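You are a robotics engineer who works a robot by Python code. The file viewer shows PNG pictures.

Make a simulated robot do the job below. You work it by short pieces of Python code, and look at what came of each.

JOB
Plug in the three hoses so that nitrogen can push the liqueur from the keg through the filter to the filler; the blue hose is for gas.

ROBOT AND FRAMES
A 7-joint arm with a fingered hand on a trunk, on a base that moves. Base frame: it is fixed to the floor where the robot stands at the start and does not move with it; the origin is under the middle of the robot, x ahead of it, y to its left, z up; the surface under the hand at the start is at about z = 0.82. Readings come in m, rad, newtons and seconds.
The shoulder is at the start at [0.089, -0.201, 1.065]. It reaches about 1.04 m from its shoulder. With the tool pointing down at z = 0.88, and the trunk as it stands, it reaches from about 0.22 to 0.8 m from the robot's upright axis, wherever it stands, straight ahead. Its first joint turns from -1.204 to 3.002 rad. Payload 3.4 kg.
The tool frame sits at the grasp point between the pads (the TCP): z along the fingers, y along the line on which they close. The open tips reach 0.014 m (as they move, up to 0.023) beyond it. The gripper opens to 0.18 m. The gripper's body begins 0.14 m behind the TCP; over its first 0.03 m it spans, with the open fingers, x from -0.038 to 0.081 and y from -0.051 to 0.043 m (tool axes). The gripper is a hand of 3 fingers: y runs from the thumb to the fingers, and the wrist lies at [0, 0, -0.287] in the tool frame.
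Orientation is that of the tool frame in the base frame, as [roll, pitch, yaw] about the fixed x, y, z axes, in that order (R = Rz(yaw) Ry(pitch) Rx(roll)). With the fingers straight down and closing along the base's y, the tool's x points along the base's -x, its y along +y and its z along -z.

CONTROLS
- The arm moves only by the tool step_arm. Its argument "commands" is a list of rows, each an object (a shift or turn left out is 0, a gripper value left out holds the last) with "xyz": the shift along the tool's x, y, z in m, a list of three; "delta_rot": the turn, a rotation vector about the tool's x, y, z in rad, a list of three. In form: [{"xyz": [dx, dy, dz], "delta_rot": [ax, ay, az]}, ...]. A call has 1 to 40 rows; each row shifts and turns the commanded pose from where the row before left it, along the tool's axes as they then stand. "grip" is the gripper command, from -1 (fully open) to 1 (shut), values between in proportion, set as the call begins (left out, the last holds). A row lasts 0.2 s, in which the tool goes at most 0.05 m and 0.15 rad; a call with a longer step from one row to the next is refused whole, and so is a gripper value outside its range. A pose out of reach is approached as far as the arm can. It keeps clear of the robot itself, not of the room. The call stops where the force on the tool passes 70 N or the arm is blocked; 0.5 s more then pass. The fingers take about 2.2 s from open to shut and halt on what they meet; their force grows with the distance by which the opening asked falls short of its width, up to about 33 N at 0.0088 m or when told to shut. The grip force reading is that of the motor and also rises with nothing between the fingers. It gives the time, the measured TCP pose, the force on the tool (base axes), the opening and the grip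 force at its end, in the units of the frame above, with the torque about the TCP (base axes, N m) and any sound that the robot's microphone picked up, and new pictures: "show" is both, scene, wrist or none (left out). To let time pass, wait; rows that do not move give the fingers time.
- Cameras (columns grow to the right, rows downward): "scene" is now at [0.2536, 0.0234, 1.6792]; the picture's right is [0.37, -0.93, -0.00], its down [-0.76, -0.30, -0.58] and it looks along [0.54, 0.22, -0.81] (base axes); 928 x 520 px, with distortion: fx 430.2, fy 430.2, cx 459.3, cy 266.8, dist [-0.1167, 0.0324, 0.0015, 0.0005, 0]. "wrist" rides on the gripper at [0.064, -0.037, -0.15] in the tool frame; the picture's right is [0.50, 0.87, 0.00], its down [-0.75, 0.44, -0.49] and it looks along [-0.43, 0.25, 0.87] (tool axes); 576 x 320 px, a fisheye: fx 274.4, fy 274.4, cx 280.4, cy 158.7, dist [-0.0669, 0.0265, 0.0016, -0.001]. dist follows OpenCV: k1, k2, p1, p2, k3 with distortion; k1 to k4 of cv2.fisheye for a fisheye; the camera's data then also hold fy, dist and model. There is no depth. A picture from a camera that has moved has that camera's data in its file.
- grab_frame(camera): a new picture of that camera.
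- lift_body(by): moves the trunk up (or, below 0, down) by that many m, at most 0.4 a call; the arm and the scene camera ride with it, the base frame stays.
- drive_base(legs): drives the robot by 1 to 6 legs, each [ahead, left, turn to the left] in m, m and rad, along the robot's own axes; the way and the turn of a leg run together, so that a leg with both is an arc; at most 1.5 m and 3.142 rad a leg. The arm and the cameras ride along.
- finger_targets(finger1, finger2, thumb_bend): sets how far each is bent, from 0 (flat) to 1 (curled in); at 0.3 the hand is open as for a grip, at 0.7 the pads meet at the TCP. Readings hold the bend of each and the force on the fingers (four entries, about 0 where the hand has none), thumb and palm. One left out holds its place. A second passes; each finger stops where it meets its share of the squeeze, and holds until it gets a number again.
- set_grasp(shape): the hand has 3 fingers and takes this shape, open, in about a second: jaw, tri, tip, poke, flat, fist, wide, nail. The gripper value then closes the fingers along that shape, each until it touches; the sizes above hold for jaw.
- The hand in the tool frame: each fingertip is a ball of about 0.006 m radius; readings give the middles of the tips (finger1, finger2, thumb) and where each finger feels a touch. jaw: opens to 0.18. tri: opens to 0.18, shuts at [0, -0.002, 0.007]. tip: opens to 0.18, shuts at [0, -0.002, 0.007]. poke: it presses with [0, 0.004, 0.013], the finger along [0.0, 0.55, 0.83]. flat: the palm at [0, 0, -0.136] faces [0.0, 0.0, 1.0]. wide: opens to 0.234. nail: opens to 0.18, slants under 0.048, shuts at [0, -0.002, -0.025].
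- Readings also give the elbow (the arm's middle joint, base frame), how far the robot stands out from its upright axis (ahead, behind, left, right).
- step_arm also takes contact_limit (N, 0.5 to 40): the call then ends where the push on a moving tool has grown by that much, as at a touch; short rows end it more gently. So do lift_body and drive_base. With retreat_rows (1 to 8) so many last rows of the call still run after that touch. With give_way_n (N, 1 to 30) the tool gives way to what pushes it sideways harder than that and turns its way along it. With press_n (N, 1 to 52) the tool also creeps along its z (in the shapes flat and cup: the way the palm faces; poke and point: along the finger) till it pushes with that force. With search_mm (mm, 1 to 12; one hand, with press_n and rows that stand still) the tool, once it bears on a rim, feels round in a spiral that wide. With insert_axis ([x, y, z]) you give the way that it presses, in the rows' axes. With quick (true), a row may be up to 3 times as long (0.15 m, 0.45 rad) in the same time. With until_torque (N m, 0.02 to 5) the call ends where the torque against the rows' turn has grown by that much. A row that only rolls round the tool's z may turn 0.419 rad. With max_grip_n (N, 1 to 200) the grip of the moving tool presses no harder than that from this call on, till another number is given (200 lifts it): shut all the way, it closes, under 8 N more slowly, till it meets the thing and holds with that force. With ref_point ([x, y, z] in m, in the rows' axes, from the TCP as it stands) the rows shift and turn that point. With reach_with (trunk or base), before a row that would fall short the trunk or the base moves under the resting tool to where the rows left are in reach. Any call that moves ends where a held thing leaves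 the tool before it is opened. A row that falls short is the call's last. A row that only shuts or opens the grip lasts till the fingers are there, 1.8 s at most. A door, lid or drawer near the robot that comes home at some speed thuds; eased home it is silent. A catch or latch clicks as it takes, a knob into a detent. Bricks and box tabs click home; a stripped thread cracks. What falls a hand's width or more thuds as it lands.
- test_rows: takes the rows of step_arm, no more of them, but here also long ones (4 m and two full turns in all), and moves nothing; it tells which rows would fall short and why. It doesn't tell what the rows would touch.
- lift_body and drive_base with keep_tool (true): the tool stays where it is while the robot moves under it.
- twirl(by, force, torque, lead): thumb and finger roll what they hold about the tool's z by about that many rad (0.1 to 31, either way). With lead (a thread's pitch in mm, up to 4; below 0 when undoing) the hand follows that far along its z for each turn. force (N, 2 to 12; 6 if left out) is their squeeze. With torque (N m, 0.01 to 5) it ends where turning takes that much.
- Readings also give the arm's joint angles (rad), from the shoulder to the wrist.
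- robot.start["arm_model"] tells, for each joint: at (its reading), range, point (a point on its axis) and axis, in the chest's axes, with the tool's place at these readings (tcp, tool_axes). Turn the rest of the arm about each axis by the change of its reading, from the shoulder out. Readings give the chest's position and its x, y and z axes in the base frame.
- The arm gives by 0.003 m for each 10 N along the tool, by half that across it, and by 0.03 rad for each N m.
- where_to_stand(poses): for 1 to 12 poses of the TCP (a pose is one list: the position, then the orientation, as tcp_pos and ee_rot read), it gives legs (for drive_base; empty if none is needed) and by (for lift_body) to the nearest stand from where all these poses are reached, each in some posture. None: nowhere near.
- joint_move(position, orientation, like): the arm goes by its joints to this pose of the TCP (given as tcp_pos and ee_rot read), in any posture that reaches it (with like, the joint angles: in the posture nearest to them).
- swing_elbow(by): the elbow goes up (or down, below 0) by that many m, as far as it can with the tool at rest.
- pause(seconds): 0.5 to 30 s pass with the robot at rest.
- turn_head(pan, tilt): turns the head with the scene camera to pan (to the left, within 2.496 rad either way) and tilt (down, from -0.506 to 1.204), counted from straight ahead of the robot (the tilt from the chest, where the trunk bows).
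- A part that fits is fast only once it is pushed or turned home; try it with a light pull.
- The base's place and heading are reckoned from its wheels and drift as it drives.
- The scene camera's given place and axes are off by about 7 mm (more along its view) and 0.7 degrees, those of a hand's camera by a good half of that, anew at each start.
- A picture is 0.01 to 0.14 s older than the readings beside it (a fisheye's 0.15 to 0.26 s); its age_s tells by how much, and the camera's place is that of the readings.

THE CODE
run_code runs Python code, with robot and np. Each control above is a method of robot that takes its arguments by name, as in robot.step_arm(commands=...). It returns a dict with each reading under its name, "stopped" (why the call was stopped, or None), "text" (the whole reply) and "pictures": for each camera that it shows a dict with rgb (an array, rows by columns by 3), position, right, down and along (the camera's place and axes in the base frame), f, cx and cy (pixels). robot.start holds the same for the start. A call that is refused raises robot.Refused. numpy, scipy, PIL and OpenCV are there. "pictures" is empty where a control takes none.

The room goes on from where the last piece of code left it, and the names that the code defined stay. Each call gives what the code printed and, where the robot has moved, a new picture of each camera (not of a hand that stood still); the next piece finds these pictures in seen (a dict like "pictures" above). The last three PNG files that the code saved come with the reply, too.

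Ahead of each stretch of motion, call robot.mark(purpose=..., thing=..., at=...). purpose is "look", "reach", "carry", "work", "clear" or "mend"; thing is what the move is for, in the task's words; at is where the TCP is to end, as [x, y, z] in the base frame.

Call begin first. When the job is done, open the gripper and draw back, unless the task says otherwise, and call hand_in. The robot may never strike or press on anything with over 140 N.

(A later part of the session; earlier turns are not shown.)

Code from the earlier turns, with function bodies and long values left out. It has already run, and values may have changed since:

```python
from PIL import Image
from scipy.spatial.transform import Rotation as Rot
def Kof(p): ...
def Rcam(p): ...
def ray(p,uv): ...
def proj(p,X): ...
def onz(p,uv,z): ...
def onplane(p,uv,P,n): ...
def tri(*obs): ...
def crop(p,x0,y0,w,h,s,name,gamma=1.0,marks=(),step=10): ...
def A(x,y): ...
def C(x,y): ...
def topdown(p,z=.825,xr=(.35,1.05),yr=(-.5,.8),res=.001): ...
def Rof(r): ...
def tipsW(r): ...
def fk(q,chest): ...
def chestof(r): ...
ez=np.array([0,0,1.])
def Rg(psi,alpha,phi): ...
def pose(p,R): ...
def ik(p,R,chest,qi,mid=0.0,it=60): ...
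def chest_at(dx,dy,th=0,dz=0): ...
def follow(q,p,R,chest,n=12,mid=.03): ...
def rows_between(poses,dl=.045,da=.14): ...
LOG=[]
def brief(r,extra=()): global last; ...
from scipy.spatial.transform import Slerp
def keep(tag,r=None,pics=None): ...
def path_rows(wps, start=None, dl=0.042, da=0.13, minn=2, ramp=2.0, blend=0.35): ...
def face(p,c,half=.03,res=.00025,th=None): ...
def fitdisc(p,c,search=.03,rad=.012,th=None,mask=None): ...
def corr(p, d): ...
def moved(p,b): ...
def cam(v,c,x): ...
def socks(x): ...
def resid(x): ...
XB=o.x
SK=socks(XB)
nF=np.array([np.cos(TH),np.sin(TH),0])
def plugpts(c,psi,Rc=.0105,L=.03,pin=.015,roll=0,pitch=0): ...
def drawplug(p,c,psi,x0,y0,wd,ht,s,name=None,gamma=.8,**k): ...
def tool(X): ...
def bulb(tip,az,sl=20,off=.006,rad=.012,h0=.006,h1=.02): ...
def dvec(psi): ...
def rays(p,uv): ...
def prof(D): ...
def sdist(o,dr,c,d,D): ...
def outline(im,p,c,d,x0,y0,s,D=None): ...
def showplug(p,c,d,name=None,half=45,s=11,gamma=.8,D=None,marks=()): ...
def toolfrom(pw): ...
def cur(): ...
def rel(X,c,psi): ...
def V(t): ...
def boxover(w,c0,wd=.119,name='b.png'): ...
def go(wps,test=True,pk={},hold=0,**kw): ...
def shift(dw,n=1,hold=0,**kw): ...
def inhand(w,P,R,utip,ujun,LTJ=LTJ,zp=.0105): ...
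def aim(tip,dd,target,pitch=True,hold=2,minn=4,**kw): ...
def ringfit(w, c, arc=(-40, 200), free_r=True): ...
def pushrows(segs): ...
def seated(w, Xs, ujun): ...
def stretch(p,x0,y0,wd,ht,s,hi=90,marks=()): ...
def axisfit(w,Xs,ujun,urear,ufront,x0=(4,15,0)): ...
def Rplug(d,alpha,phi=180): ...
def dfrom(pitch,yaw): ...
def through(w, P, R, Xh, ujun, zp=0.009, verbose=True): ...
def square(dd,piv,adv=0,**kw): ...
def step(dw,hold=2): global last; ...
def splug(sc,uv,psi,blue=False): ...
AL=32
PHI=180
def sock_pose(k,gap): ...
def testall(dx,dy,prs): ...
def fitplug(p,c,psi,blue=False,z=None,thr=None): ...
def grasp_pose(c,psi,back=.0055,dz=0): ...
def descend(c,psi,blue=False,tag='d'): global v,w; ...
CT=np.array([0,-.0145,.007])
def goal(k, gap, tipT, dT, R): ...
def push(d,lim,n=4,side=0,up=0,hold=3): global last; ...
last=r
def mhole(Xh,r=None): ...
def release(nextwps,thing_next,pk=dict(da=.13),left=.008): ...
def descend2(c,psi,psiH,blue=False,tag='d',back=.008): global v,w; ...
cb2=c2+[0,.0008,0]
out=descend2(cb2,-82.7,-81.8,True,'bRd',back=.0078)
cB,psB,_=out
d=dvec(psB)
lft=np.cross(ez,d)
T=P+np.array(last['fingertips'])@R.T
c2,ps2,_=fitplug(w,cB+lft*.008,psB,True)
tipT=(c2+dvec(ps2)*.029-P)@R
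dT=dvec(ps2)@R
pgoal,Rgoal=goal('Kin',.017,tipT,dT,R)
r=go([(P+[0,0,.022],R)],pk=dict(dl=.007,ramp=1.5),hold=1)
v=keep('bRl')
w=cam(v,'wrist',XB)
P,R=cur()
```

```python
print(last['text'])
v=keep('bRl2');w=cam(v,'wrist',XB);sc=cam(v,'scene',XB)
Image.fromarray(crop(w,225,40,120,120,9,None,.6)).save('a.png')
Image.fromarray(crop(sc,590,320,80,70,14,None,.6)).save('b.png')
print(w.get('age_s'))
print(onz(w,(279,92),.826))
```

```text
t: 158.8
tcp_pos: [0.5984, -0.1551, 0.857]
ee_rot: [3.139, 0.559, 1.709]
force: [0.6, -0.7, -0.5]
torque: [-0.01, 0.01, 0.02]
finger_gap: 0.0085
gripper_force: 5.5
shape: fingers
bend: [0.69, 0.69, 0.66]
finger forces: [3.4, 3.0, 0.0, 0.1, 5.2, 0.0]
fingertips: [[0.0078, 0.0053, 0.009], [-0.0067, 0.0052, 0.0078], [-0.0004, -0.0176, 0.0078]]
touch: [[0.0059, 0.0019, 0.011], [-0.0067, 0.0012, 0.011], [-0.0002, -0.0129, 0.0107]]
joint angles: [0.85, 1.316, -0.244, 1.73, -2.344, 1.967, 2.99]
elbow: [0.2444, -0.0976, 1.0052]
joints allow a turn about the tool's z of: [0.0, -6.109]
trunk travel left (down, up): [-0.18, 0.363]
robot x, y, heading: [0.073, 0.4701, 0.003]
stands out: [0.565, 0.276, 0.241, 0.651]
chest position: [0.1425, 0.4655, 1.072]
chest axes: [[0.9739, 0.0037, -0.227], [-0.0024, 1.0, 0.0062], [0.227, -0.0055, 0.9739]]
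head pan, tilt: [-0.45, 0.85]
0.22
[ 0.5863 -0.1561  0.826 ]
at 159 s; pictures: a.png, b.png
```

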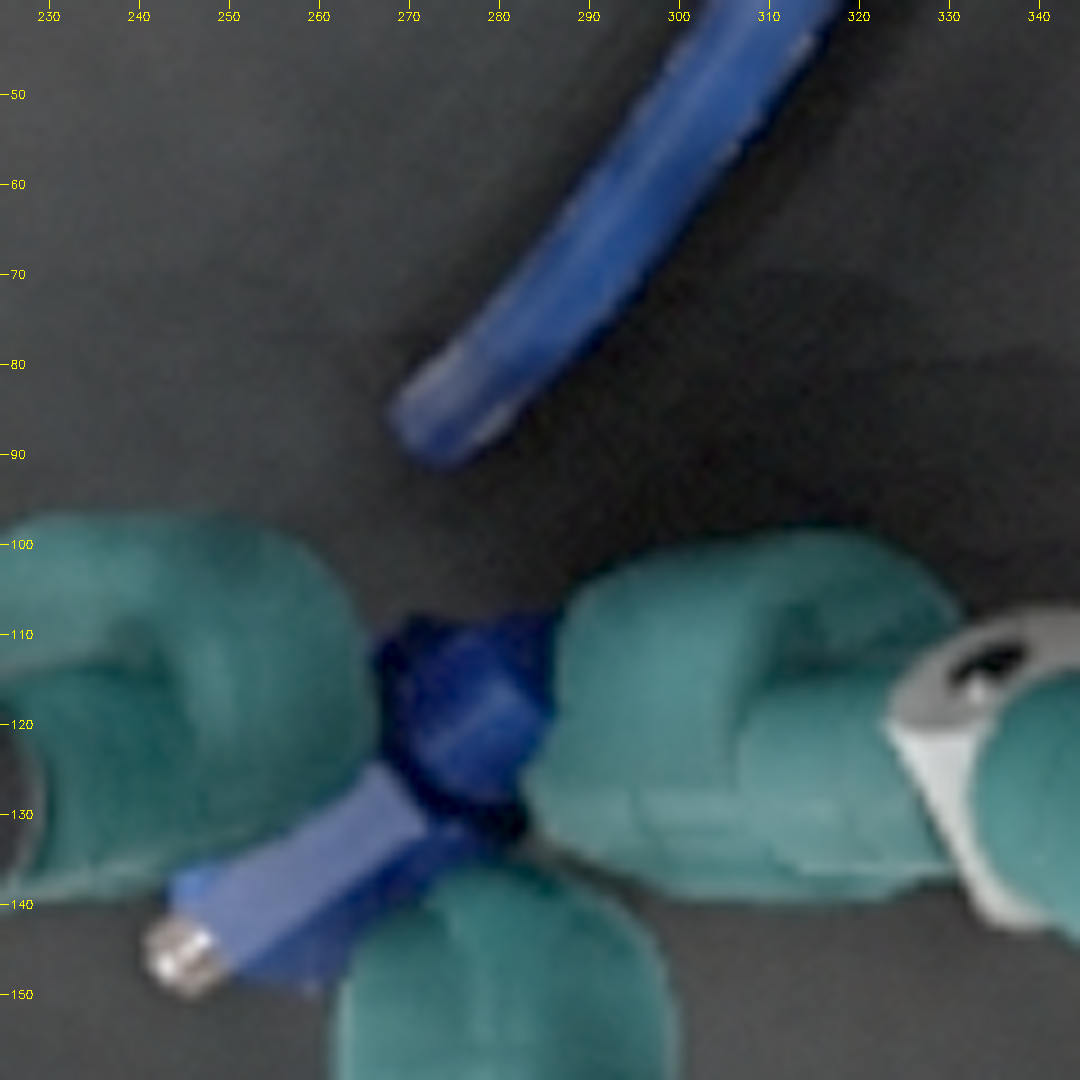

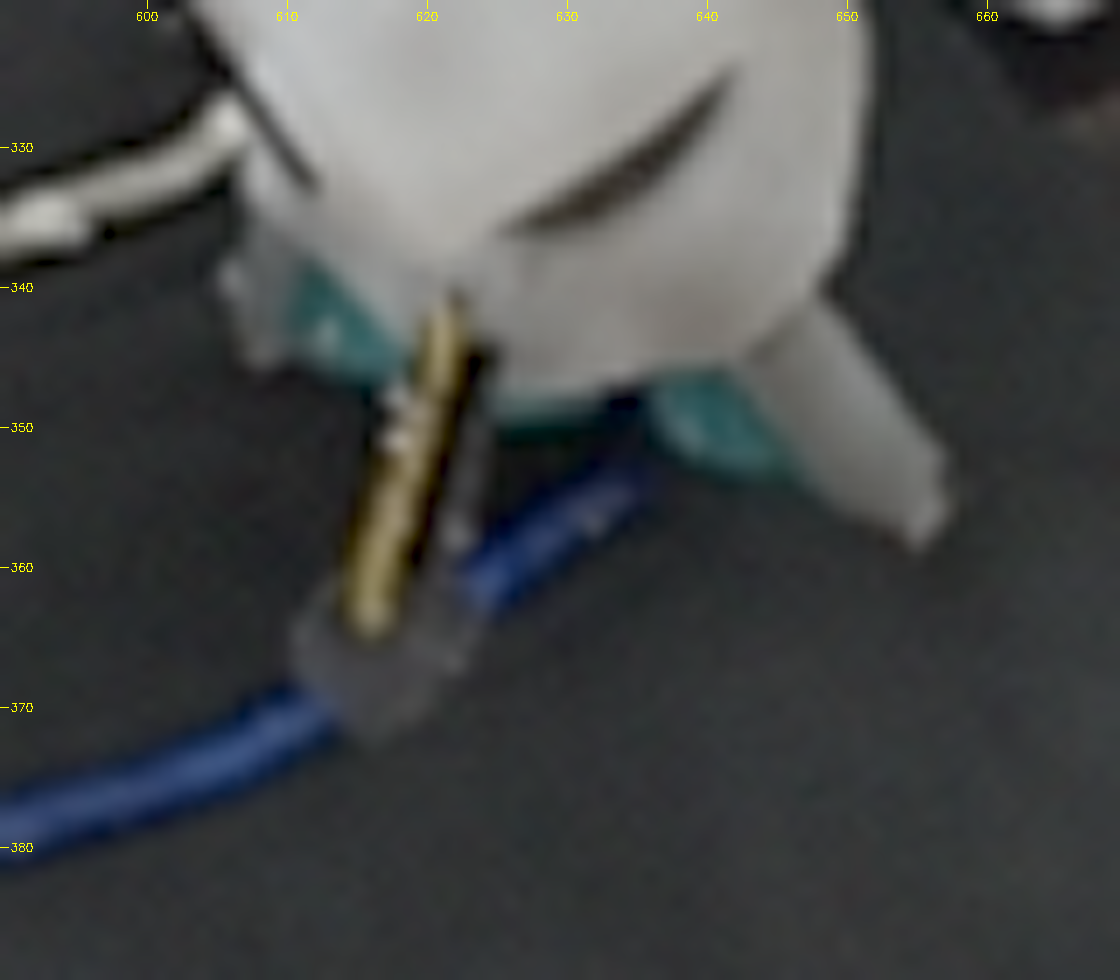

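```python
r=robot.pause(seconds=1.0);brief(r)
v=keep('bRl3');w=cam(v,'wrist',XB);sc=cam(v,'scene',XB)
Image.fromarray(crop(w,225,40,120,120,9,None,.6)).save('a.png')
w0=cam(V('bRg'),'wrist',XB)
Image.fromarray(crop(w0,235,85,100,80,11,None,.55)).save('b.png')
```

```text
{'stopped': None, 't': 160.0, 'tcp_pos': [0.5984, -0.1551, 0.857], 'ee_rot': [3.139, 0.559, 1.709], 'force': [0.5, 0.3, -0.2], 'torque': [0.01, 0.01, 0.05], 'finger_gap': 0.0019, 'gripper_force': 0.1, 'bend': [0.7, 0.7, 0.67], 'finger forces': [0.1, 0.0, 0.1, 0.0, 0.0, 0.1], 'fingertips': [[0.0061, 0.0025, 0.0081], [-0.0061, 0.003, 0.0076], [0.0, -0.0128, 0.006]], 'joint angles': [0.85, 1.316, -0.244, 1.73, -2.344, 1.967, 2.99]}
  + mean force [-0.28, -0.11, 0.04]
at 160 s; pictures: scene, wrist, a.png, b.png
```

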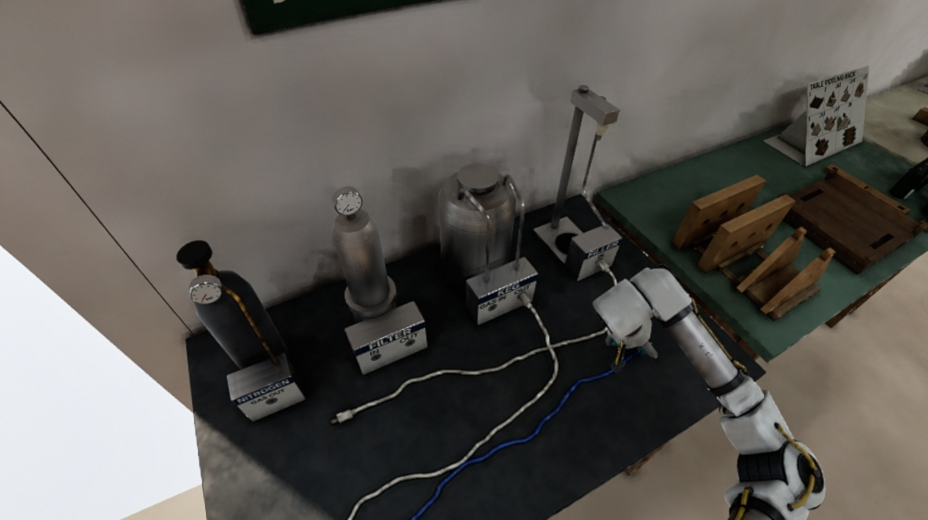

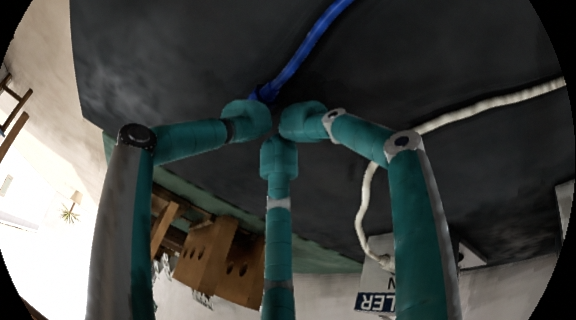

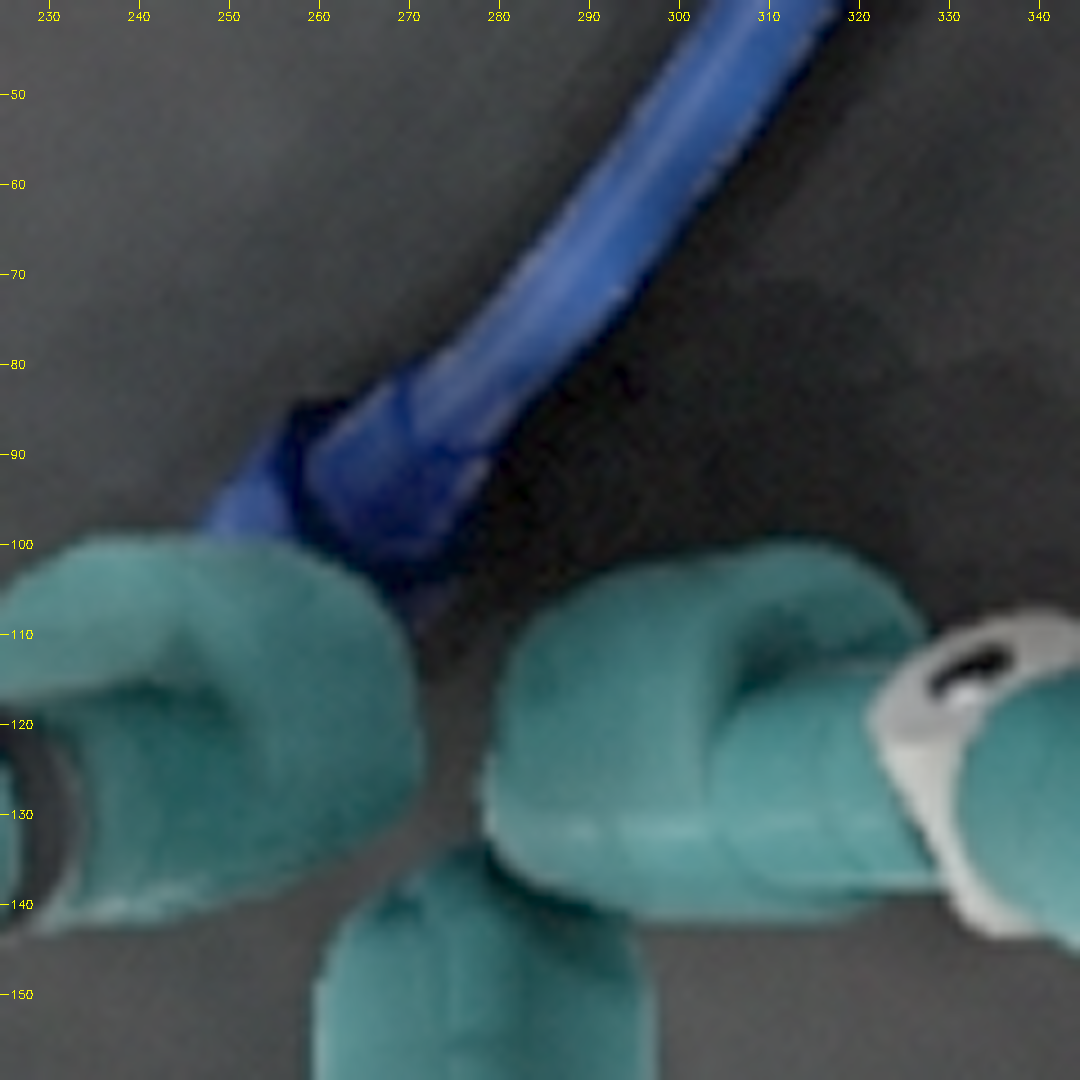

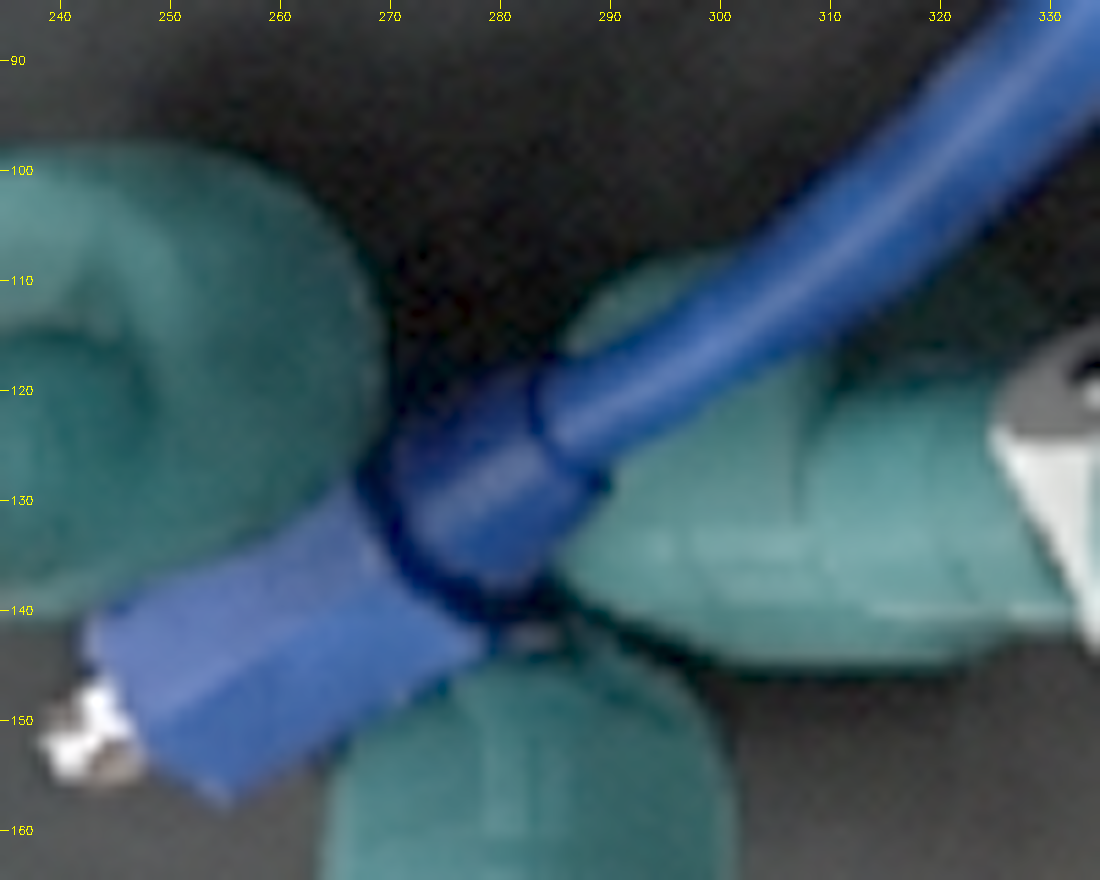

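```python
robot.mark(purpose="mend",thing="blue hose plug",at=[0.595,-0.165,0.837])
r=robot.finger_targets(thumb_bend=.565);brief(r)
v=keep('bRh2');w=cam(v,'wrist',XB);P,R=cur();T=P+np.array(last['fingertips'])@R.T
c2,ps2,_=fitplug(w,onz(w,(256,102),.83),-88,True,z=.830);print(c2,ps2);print(rel(T,c2,ps2))
showplug(w,c2,dvec(ps2),'a.png',half=55,s=10,marks=list(proj(w,T)))
```

```text
{'stopped': None, 't': 160.9, 'tcp_pos': [0.5984, -0.1551, 0.8569], 'ee_rot': [3.139, 0.559, 1.709], 'force': [-0.6, -0.4, -1.1], 'torque': [-0.01, 0.02, 0.01], 'finger_gap': 0.0258, 'gripper_force': 0.0, 'bend': [0.7, 0.7, 0.56], 'finger forces': [0.0, 0.1, 0.1, 0.0, 0.0, 0.0], 'fingertips': [[0.0061, 0.0025, 0.0081], [-0.0061, 0.003, 0.0076], [0.0004, -0.0368, 0.0061]], 'joint angles': [0.85, 1.316, -0.244, 1.73, -2.344, 1.967, 2.99]}
  + mean force [0.29, 0.06, 0.14]
[ 0.5812 -0.1752  0.83  ] -84.82593647835297
[[-19.2394  20.0658  16.6137]
 [ -9.1959  21.0642  23.5036]
 [-13.5132 -18.9995  21.3138]]
at 161 s; pictures: scene, wrist, a.png
```

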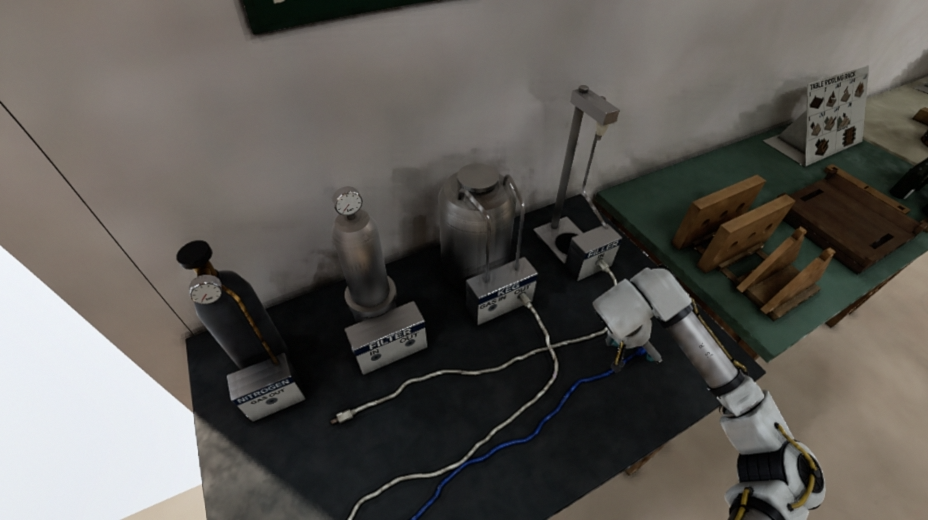

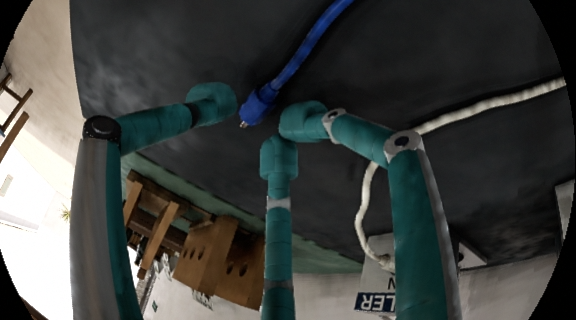

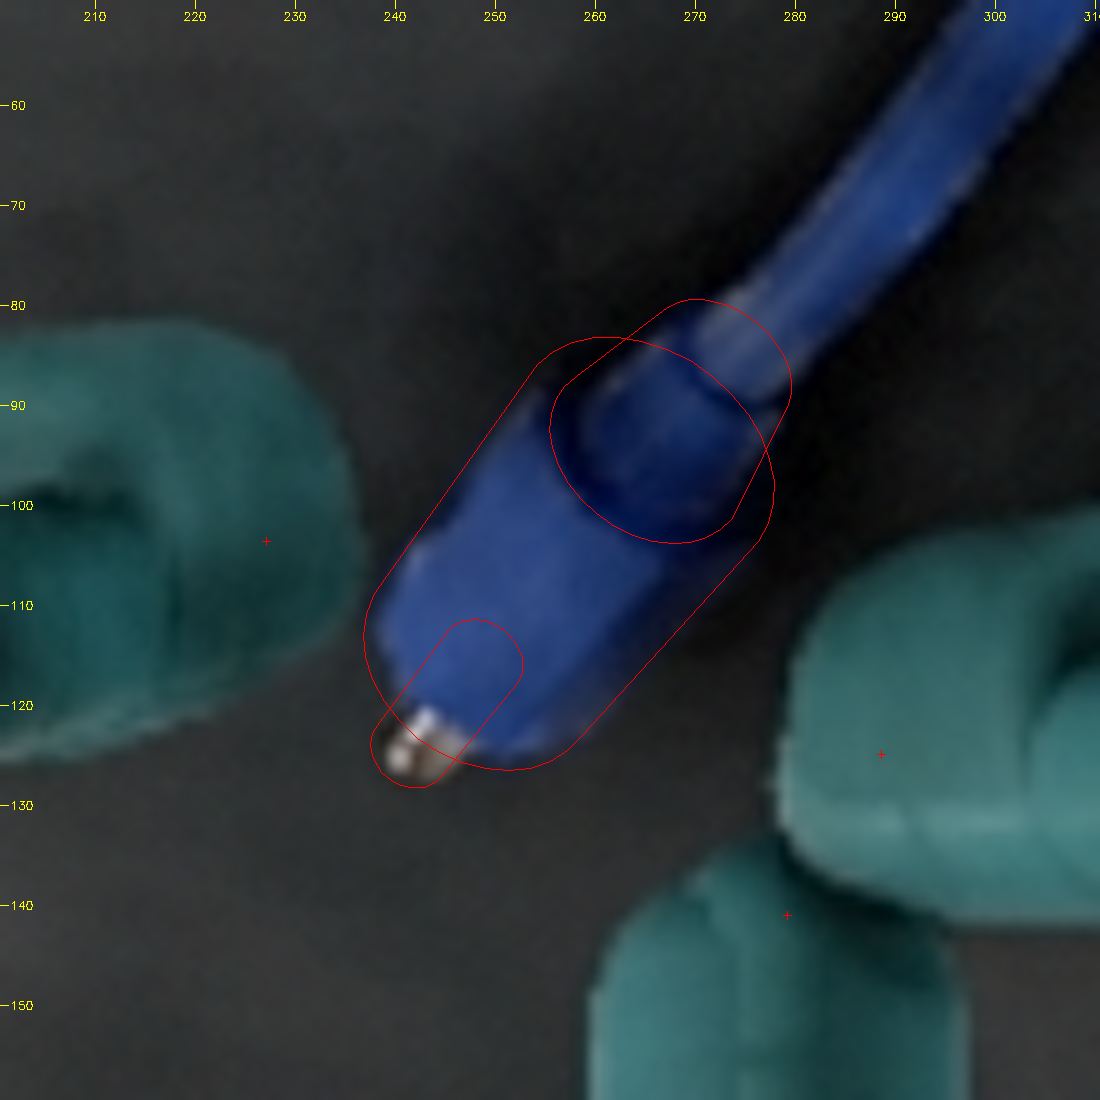

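```python
out=descend2(c2+[-.0005,0,0],ps2,-82.5,True,'bRd2',back=.0055)
```

```text
{'stopped': "stopped in row 9: the force on the tool changed by as much as was asked; the commanded pose now lies on the row's line, as far along as the tool got", 't': 163.2, 'tcp_pos': [0.5943, -0.1613, 0.8372], 'ee_rot': [3.141, 0.56, 1.702], 'force': [-1.2, 0.7, 2.4], 'torque': [0.01, 0.0, 0.04], 'finger_gap': 0.0261, 'gripper_force': 1.1, 'bend': [0.7, 0.7, 0.56], 'finger forces': [3.0, 0.0, 0.0, 0.0, 0.1, 0.0], 'fingertips': [[0.0048, 0.0035, 0.0079], [-0.0065, 0.0031, 0.0081], [0.0004, -0.0368, 0.0061]], 'joint angles': [0.771, 1.346, -0.237, 1.721, -2.321, 1.899, 3.023]}
  + touch [[0.0059, -0.0006, 0.0133], None, None]
  + joints allow a turn about the tool's z of [0.0, -6.109]
  + stopped in row 9 the force on the tool changed by as much as was asked; the commanded pose now lies on the row's line, as far along as the tool got
rows 9 err mm [0.1851 2.8573 9.2637] deg [-0.0811 -0.0397  0.0354]
{'stopped': None, 't': 163.8, 'tcp_pos': [0.5944, -0.1617, 0.837], 'ee_rot': [-3.14, 0.56, 1.702], 'force': [0.5, -0.6, 2.4], 'torque': [0.01, 0.01, -0.04], 'finger_gap': 0.0262, 'gripper_force': 1.2, 'bend': [0.7, 0.7, 0.56], 'finger forces': [2.2, 0.0, 0.0, 0.0, 0.1, 0.1], 'fingertips': [[0.0058, 0.003, 0.0073], [-0.0065, 0.0031, 0.0081], [0.0004, -0.0368, 0.0061]], 'joint angles': [0.771, 1.346, -0.237, 1.721, -2.323, 1.897, 3.021]}
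  + mean force [-0.11, -0.58, 2.18]
  + touch [[0.0066, -0.0004, 0.0141], None, None]
nail z 0.8197160185765437
[ 0.5832 -0.1754  0.8299] -85.60470512259056
[[-11.9766  14.8211  -3.7225]
 [ -1.147   15.5412   2.1206]
 [ -5.7521 -24.6888   0.1322]]
at 164 s; pictures: scene, wrist, a.png
```

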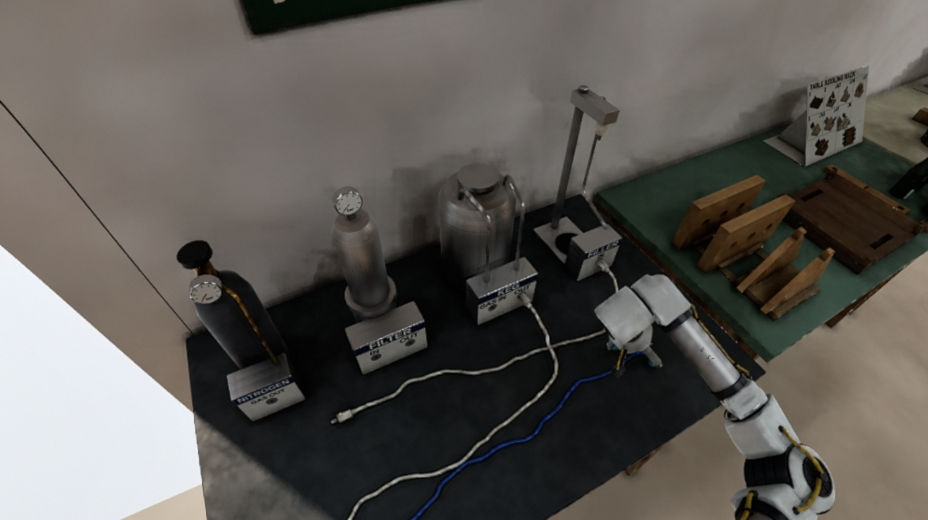

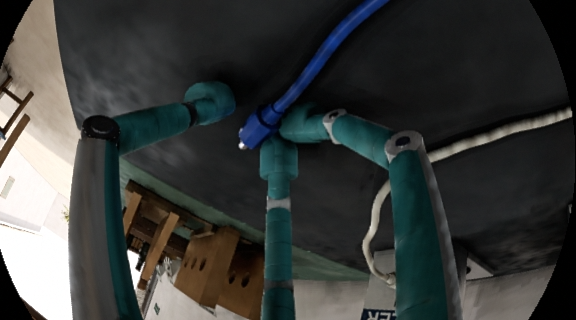

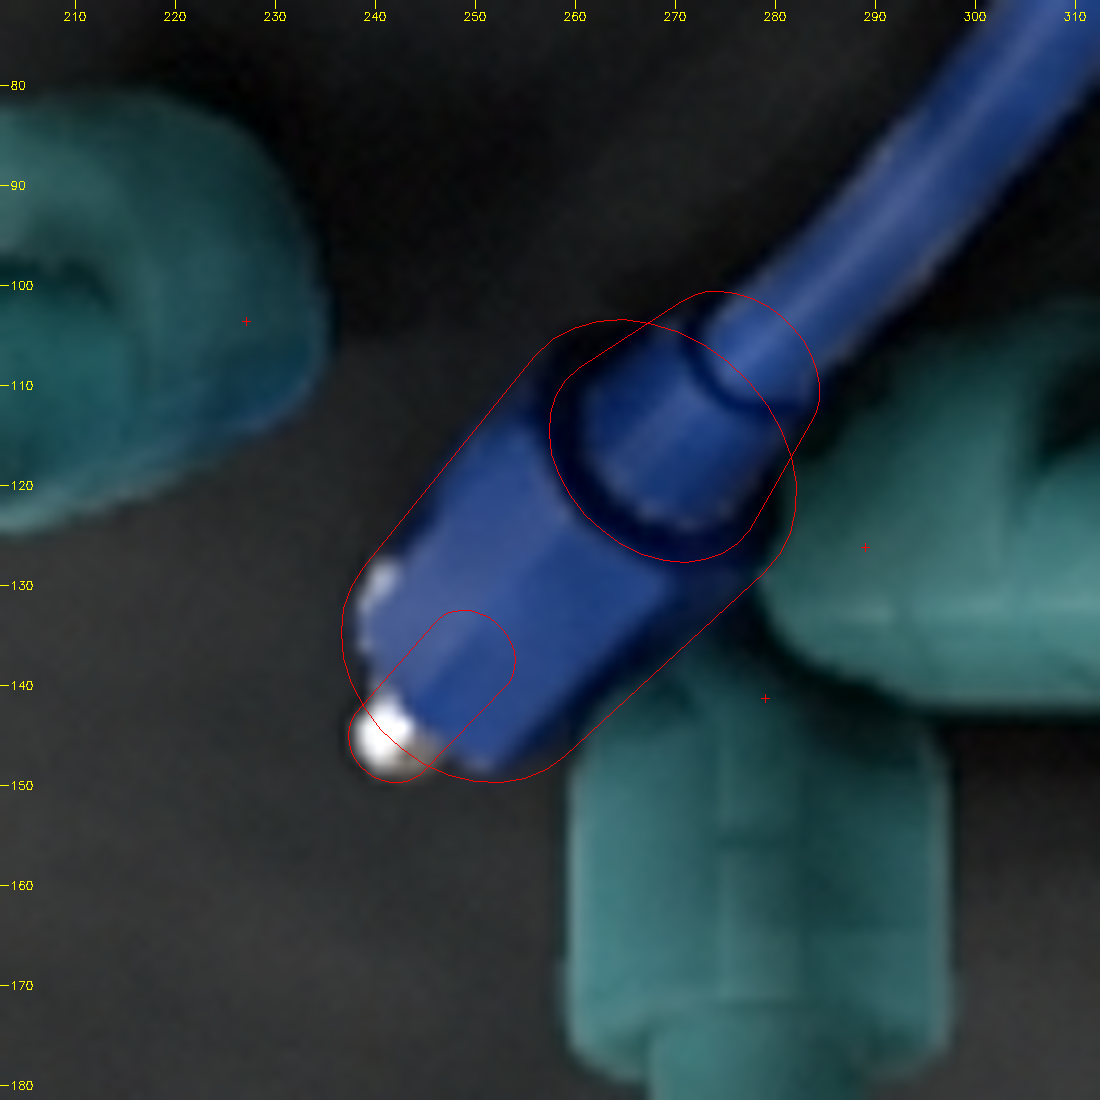

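```python
cB,psB,_=out;d=dvec(psB);lft=np.cross(ez,d)
r=robot.finger_targets(thumb_bend=.675);brief(r)
v=keep('bRg2');w=cam(v,'wrist',XB);P,R=cur();T=P+np.array(last['fingertips'])@R.T
c2,ps2,_=fitplug(w,cB+lft*.008,psB,True);print(c2,ps2);print(rel(T,c2,ps2))
showplug(w,c2,dvec(ps2),'a.png',half=55,s=10,marks=list(proj(w,T)))
```

```text
{'stopped': None, 't': 165.1, 'tcp_pos': [0.5952, -0.1617, 0.8374], 'ee_rot': [3.139, 0.559, 1.704], 'force': [0.8, -1.0, 3.8], 'torque': [-0.04, 0.0, 0.01], 'finger_gap': 0.0095, 'gripper_force': 22.3, 'bend': [0.69, 0.69, 0.67], 'finger forces': [13.1, 10.5, 0.0, 0.0, 19.5, 0.0], 'fingertips': [[0.0054, 0.0078, 0.0079], [-0.0058, 0.0086, 0.0075], [-0.0002, -0.0171, 0.0082]], 'joint angles': [0.775, 1.342, -0.237, 1.721, -2.325, 1.899, 3.021]}
  + mean force [-0.75, -0.38, 3.51]
  + touch [[0.006, 0.0051, 0.0102], [-0.005, 0.0047, 0.0094], [-0.0003, -0.0128, 0.0084]]
[ 0.5935 -0.172   0.8299] -83.77140430022493
[[-10.0431  11.0645  -4.2709]
 [ -0.7849  12.0805   2.0136]
 [ -4.5231 -13.7123  -1.606 ]]
at 165 s; pictures: scene, wrist, a.png
```

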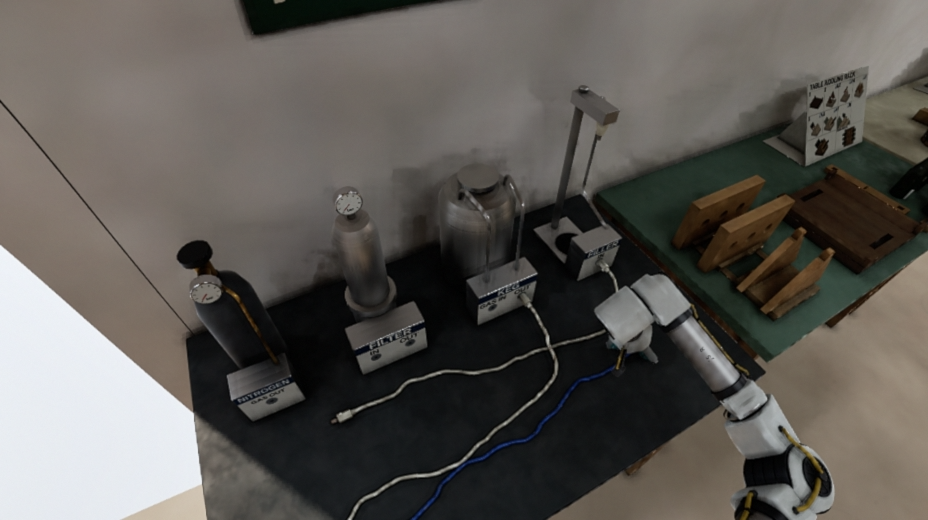

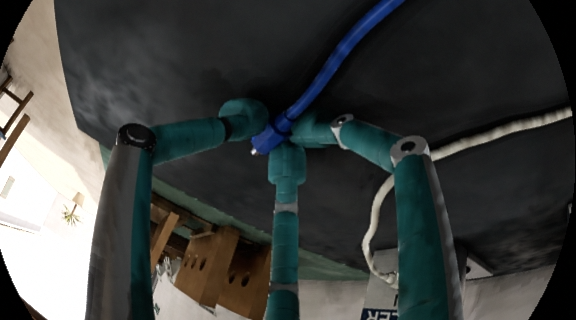

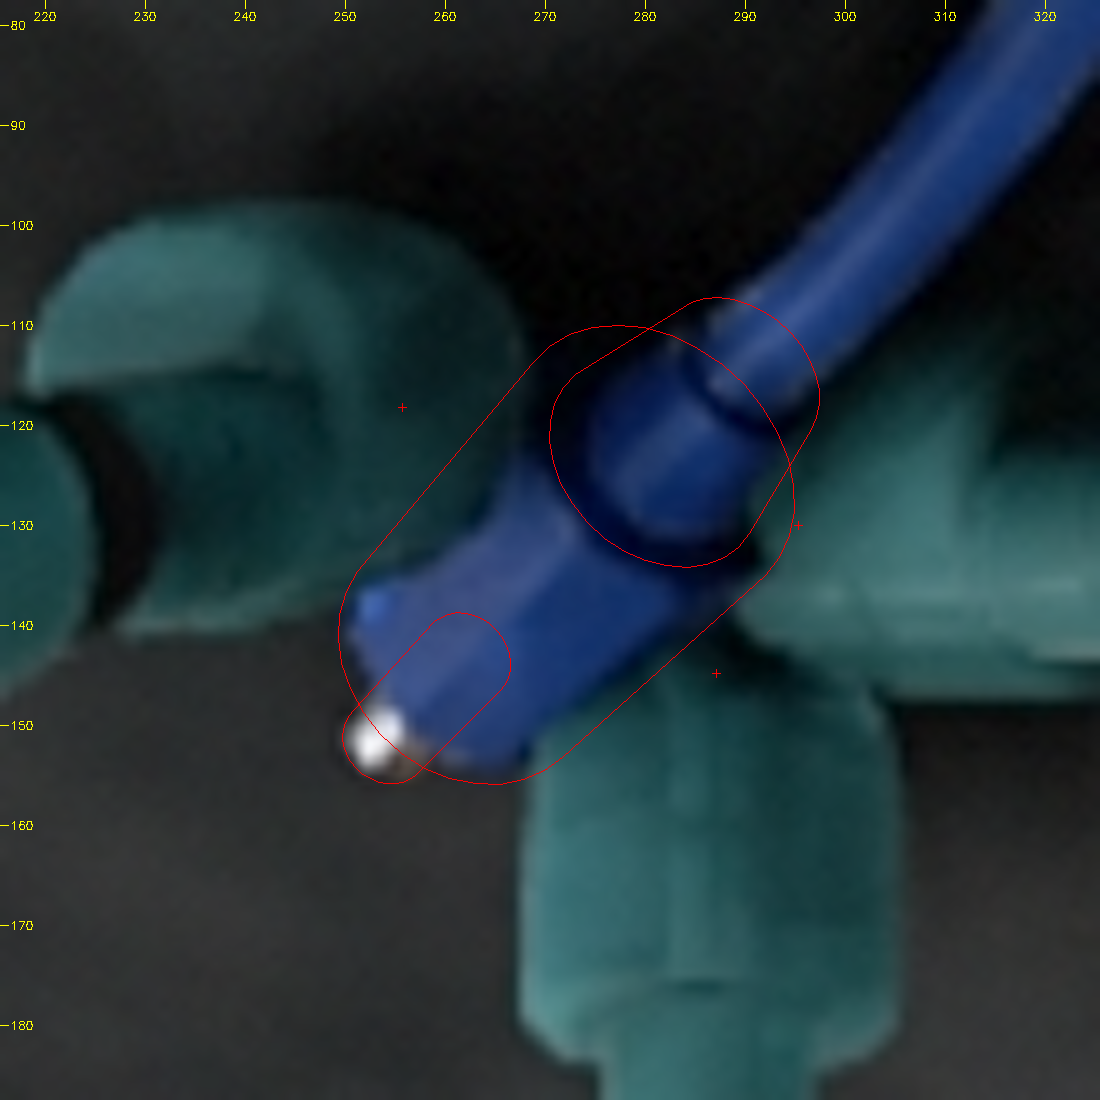

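```python
P,R=cur()
tipT=np.array([-.0295,-.0062,.0262]);dT=np.array([-.875,-.04,.48]);dT/=np.linalg.norm(dT)
SK['Kin']=SK['Kin']+[0,-.002,0]
pgoal,Rgoal=goal('Kin',.016,tipT,dT,R);print(pgoal)
robot.mark(purpose="carry",thing="blue hose plug to KEG GAS IN",at=[float(x) for x in pgoal])
r=go([(P+[0,0,.028],R)],pk=dict(dl=.008,ramp=1.5))
if r and r['stopped'] is None and r['gripper_force']>15 and r['finger_gap']>.006:
    P1,R1=cur();sl=Slerp([0,1],Rot.from_matrix([R1,Rgoal]))
    r=go([(np.array([.615,-.05,.895]),sl(.42).as_matrix()),(np.array([.68,.085,.892]),sl(.9).as_matrix()),(pgoal-nF*.03+[0,0,.003],Rgoal),(pgoal,Rgoal)],pk=dict(da=.11),hold=3)
    v=keep('bRs');w=cam(v,'wrist',XB)
    Image.fromarray(crop(w,200,85,110,100,10,None,.7)).save('a.png')
```

```text
[0.7625 0.1026 0.8794]
{'stopped': None, 't': 166.8, 'tcp_pos': [0.5947, -0.1637, 0.863], 'ee_rot': [3.141, 0.56, 1.704], 'force': [0.0, 0.3, 0.3], 'torque': [0.04, 0.0, 0.02], 'finger_gap': 0.0096, 'gripper_force': 20.9, 'bend': [0.68, 0.7, 0.66], 'finger forces': [9.3, 11.1, 0.1, 0.1, 20.7, 0.1], 'fingertips': [[0.0088, 0.0062, 0.0088], [-0.0033, 0.0067, 0.0075], [-0.0001, -0.0176, 0.0082]], 'joint angles': [0.845, 1.333, -0.234, 1.717, -2.332, 1.962, 2.979]}
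  + touch [[0.0086, 0.0035, 0.008], [-0.0037, 0.0042, 0.0128], [-0.0002, -0.0136, 0.0089]]
  + joints allow a turn about the tool's z of [0.0, -5.934]
rows 6 err mm [-1.0212 -1.4222 -0.1901] deg [-0.0453  0.0873  0.0044]
{'stopped': 'stopped in row 9: the held thing left the tool; the commanded pose is now the measured one', 't': 168.9, 'tcp_pos': [0.6162, -0.0507, 0.8908], 'ee_rot': [-3.138, 0.557, 2.325], 'force': [0.1, -0.3, -1.6], 'torque': [-0.02, 0.0, -0.02], 'finger_gap': 0.0, 'gripper_force': 0.0, 'bend': [0.71, 0.7, 0.67], 'finger forces': [0.0, 0.0, 0.0, 0.0, 0.0, 0.1], 'fingertips': [[0.0088, -0.0092, 0.0052], [-0.0063, 0.0023, 0.0076], [0.0001, -0.0143, 0.008]], 'joint angles': [0.77, 1.428, -0.169, 1.981, -2.086, 1.765, 2.695]}
  + joints allow a turn about the tool's z of [0.524, -5.585]
  + stopped in row 9 the held thing left the tool; the commanded pose is now the measured one
rows 17 err mm [-146.3335 -153.3404   11.4214] deg [ -0.232    0.2454 -50.6874]
at 169 s; pictures: scene, wrist, a.png
```

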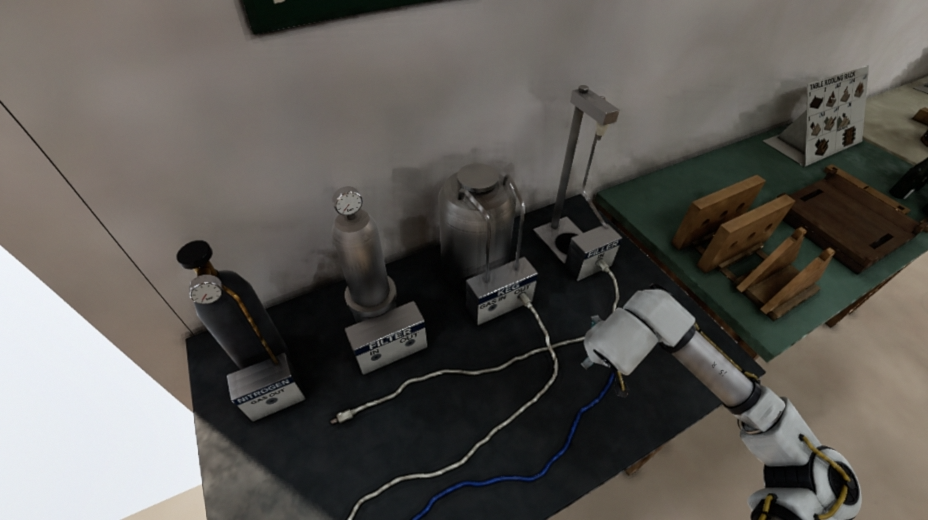

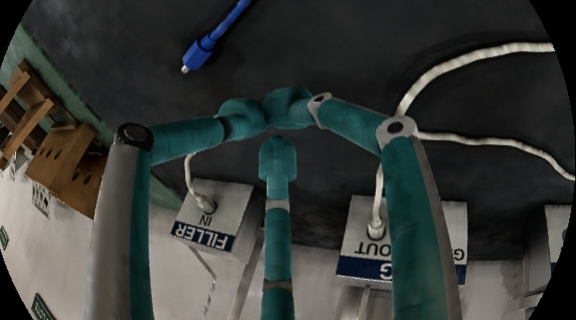

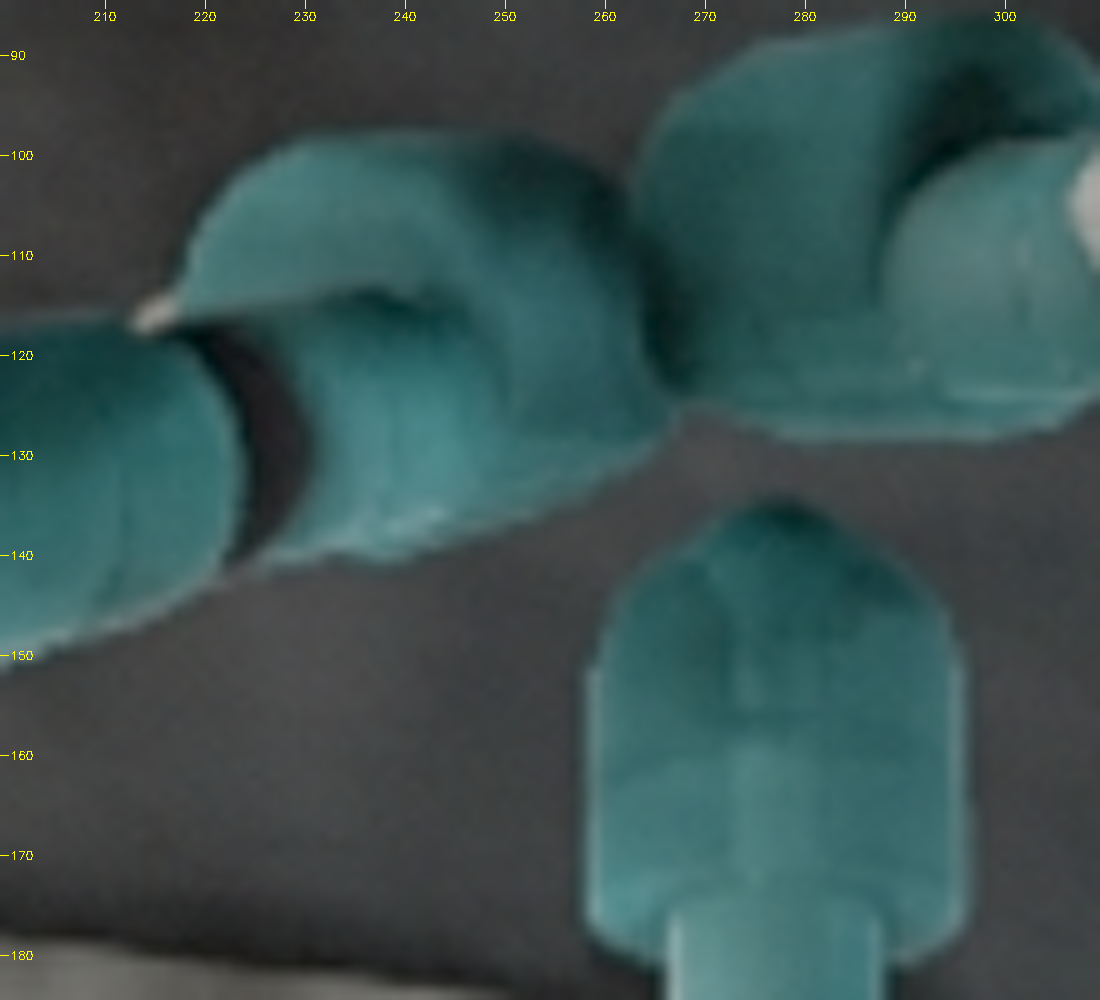

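```python
for r_ in LOG:
    if 'fingertips' in r_ and 25<r_['t']<55: print(r_['t'],r_['tcp_pos'],r_['gripper_force'],r_['bend'],r_['finger forces'],(np.array(r_['fingertips'])*1e3).round(1).tolist(),r_.get('touch'))
v=keep('bRdrop');w=cam(v,'wrist',XB)
c0=onz(w,(200,52),.83);c1=onz(w,(185,70),.83);ps0=np.degrees(np.arctan2(*(c1-c0)[1::-1]));print(c0,ps0)
c2,ps2,_=fitplug(w,c0,ps0,True,z=.830);print(c2,ps2)
showplug(w,c2,dvec(ps2),'a.png',half=45,s=11)
```

```text
26.1 [0.7693, -0.3022, 0.8379] 0.0 [0.01, 0.61, 0.57] [0.0, 0.1, 0.0, 0.0, 0.1, 0.0] [[119.0, 69.7, -14.3], [-23.0, 13.7, 6.7], [-0.2, -36.1, 7.8]] None
27.7 [0.7695, -0.3023, 0.8785] 0.0 [0.01, 0.61, 0.57] [0.0, 0.1, 0.0, 0.0, 0.0, 0.0] [[119.0, 69.7, -14.3], [-23.0, 13.7, 6.7], [-0.4, -36.2, 7.2]] None
29.3 [0.7691, -0.3001, 0.8884] 6.9 [0.53, 0.56, 0.56] [0.1, 0.0, 0.0, 0.1, 0.0, 0.0] [[39.6, 23.1, 6.8], [-32.1, 18.8, 7.0], [0.0, -37.4, 7.5]] None
30.2 [0.769, -0.3001, 0.8882] 0.0 [0.7, 0.7, 0.59] [0.1, 0.0, 0.0, 0.0, 0.1, 0.1] [[5.5, 3.1, 6.5], [-5.9, 3.3, 7.6], [-0.1, -29.0, 5.7]] None
32.2 [0.7845, -0.3044, 0.8699] 0.1 [0.7, 0.7, 0.59] [0.1, 0.0, 0.0, 0.1, 0.0, 0.0] [[5.5, 3.1, 6.5], [-5.9, 3.3, 7.6], [-0.1, -29.0, 5.7]] None
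33.0 [0.7845, -0.3042, 0.8699] 0.1 [0.7, 0.7, 0.55] [0.1, 0.1, 0.0, 0.0, 0.0, 0.0] [[5.5, 3.1, 6.5], [-5.9, 3.3, 7.6], [-0.3, -40.1, 7.4]] None
34.9 [0.7853, -0.3045, 0.8387] 0.1 [0.7, 0.7, 0.55] [0.0, 0.0, 0.1, 0.1, 0.1, 0.0] [[5.5, 3.1, 6.5], [-5.9, 3.3, 7.6], [-0.3, -40.1, 7.4]] None
36.3 [0.7854, -0.3033, 0.8403] 24.1 [0.69, 0.69, 0.67] [12.8, 11.5, 0.0, 0.1, 23.7, 0.0] [[5.5, 7.3, 7.9], [-7.2, 6.3, 8.7], [0.2, -17.3, 8.5]] [[0.0052, 0.0043, 0.0077], [-0.008, 0.0037, 0.0147], [-0.0005, -0.014, 0.0097]]
37.6 [0.7756, -0.2876, 0.8711] 0.1 [0.7, 0.7, 0.68] [0.0, 0.0, 0.0, 0.0, 0.0, 0.0] [[6.5, 2.5, 8.6], [-6.2, 2.7, 6.7], [-0.2, -10.5, 7.7]] None
38.5 [0.7757, -0.2892, 0.8721] 0.1 [0.7, 0.7, 0.55] [0.0, 0.0, 0.0, 0.1, 0.0, 0.0] [[6.5, 2.5, 8.6], [-6.2, 3.4, 8.5], [0.6, -40.0, 7.1]] None
40.0 [0.7755, -0.3034, 0.8554] 0.1 [0.7, 0.7, 0.55] [0.0, 0.1, 0.0, 0.1, 0.1, 0.0] [[6.5, 2.5, 8.6], [-6.2, 3.4, 8.5], [0.6, -40.0, 7.1]] None
42.6 [0.7745, -0.3025, 0.8348] 2.1 [0.7, 0.69, 0.55] [3.8, 0.0, 0.0, 0.0, 0.1, 0.0] [[5.1, 3.2, 7.3], [-7.2, 2.4, 7.9], [0.6, -40.0, 7.1]] [[0.0059, 0.0005, 0.0136], None, None]
43.1 [0.7746, -0.3023, 0.8359] 2.8 [0.7, 0.7, 0.55] [5.5, 0.0, 0.0, 0.0, 0.0, 0.1] [[5.8, 3.6, 8.4], [-5.4, 2.8, 7.8], [0.6, -40.0, 7.1]] [[0.0072, 0.0004, 0.0155], None, None]
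43.9 [0.7737, -0.3043, 0.8369] 1.8 [0.69, 0.7, 0.55] [4.4, 0.1, 0.0, 0.0, 0.1, 0.0] [[6.9, 3.8, 6.2], [-5.4, 2.8, 7.8], [0.6, -40.0, 7.1]] [[0.0079, -0.0003, 0.0155], None, None]
45.2 [0.7743, -0.303, 0.8383] 22.0 [0.7, 0.69, 0.65] [14.8, 9.3, 0.1, 0.0, 19.2, 0.0] [[3.6, 5.0, 9.5], [-7.2, 3.7, 6.8], [-0.2, -19.1, 8.0]] [[0.0042, 0.0019, 0.0108], [-0.0057, 0.0013, 0.0087], [-0.0008, -0.0158, 0.0093]]
46.6 [0.7737, -0.3044, 0.8587] 19.5 [0.69, 0.69, 0.65] [10.2, 9.5, 0.0, 0.0, 19.9, 0.0] [[5.6, 3.8, 10.7], [-7.3, 2.2, 8.8], [-0.3, -20.0, 8.1]] [[0.0056, -0.0005, 0.0092], [-0.0068, -0.0012, 0.0119], [-0.0004, -0.0172, 0.0088]]
50.3 [0.7699, -0.2089, 0.8782] 19.7 [0.69, 0.69, 0.65] [10.1, 9.7, 0.0, 0.0, 19.8, 0.1] [[5.8, 4.5, 11.1], [-7.7, 2.2, 8.5], [-0.3, -20.0, 8.1]] [[0.0062, 0.0006, 0.0091], [-0.0063, -0.001, 0.0128], [0.0, -0.017, 0.0088]]
51.6 [0.7764, -0.215, 0.8808] 19.8 [0.69, 0.69, 0.65] [10.3, 9.5, 0.1, 0.0, 19.7, 0.0] [[5.8, 4.5, 11.1], [-7.7, 2.2, 8.5], [-0.3, -20.0, 8.1]] [[0.0056, -0.0004, 0.0099], [-0.0074, -0.0004, 0.0129], [-0.0004, -0.017, 0.009]]
53.5 [0.7853, -0.217, 0.881] 20.4 [0.68, 0.7, 0.65] [10.2, 9.9, 0.0, 0.0, 20.3, 0.0] [[7.2, 3.6, 11.5], [-6.2, 2.5, 8.0], [-0.3, -20.0, 8.1]] [[0.0072, 0.0, 0.0104], [-0.0056, -0.0013, 0.0137], [0.0002, -0.0168, 0.0087]]
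54.0 [0.7854, -0.2173, 0.8811] 20.0 [0.68, 0.7, 0.65] [10.2, 10.0, 0.0, 0.1, 20.2, 0.1] [[7.2, 3.6, 11.5], [-6.2, 2.5, 8.0], [-0.3, -20.0, 8.1]] [[0.0073, 0.0005, 0.0098], [-0.0061, -0.0006, 0.013], [0.0004, -0.0163, 0.0093]]
[ 0.5793 -0.1262  0.83  ] -63.47040137722652
[ 0.5801 -0.1295  0.83  ] -63.68945326999735
at 169 s; pictures: a.png
```

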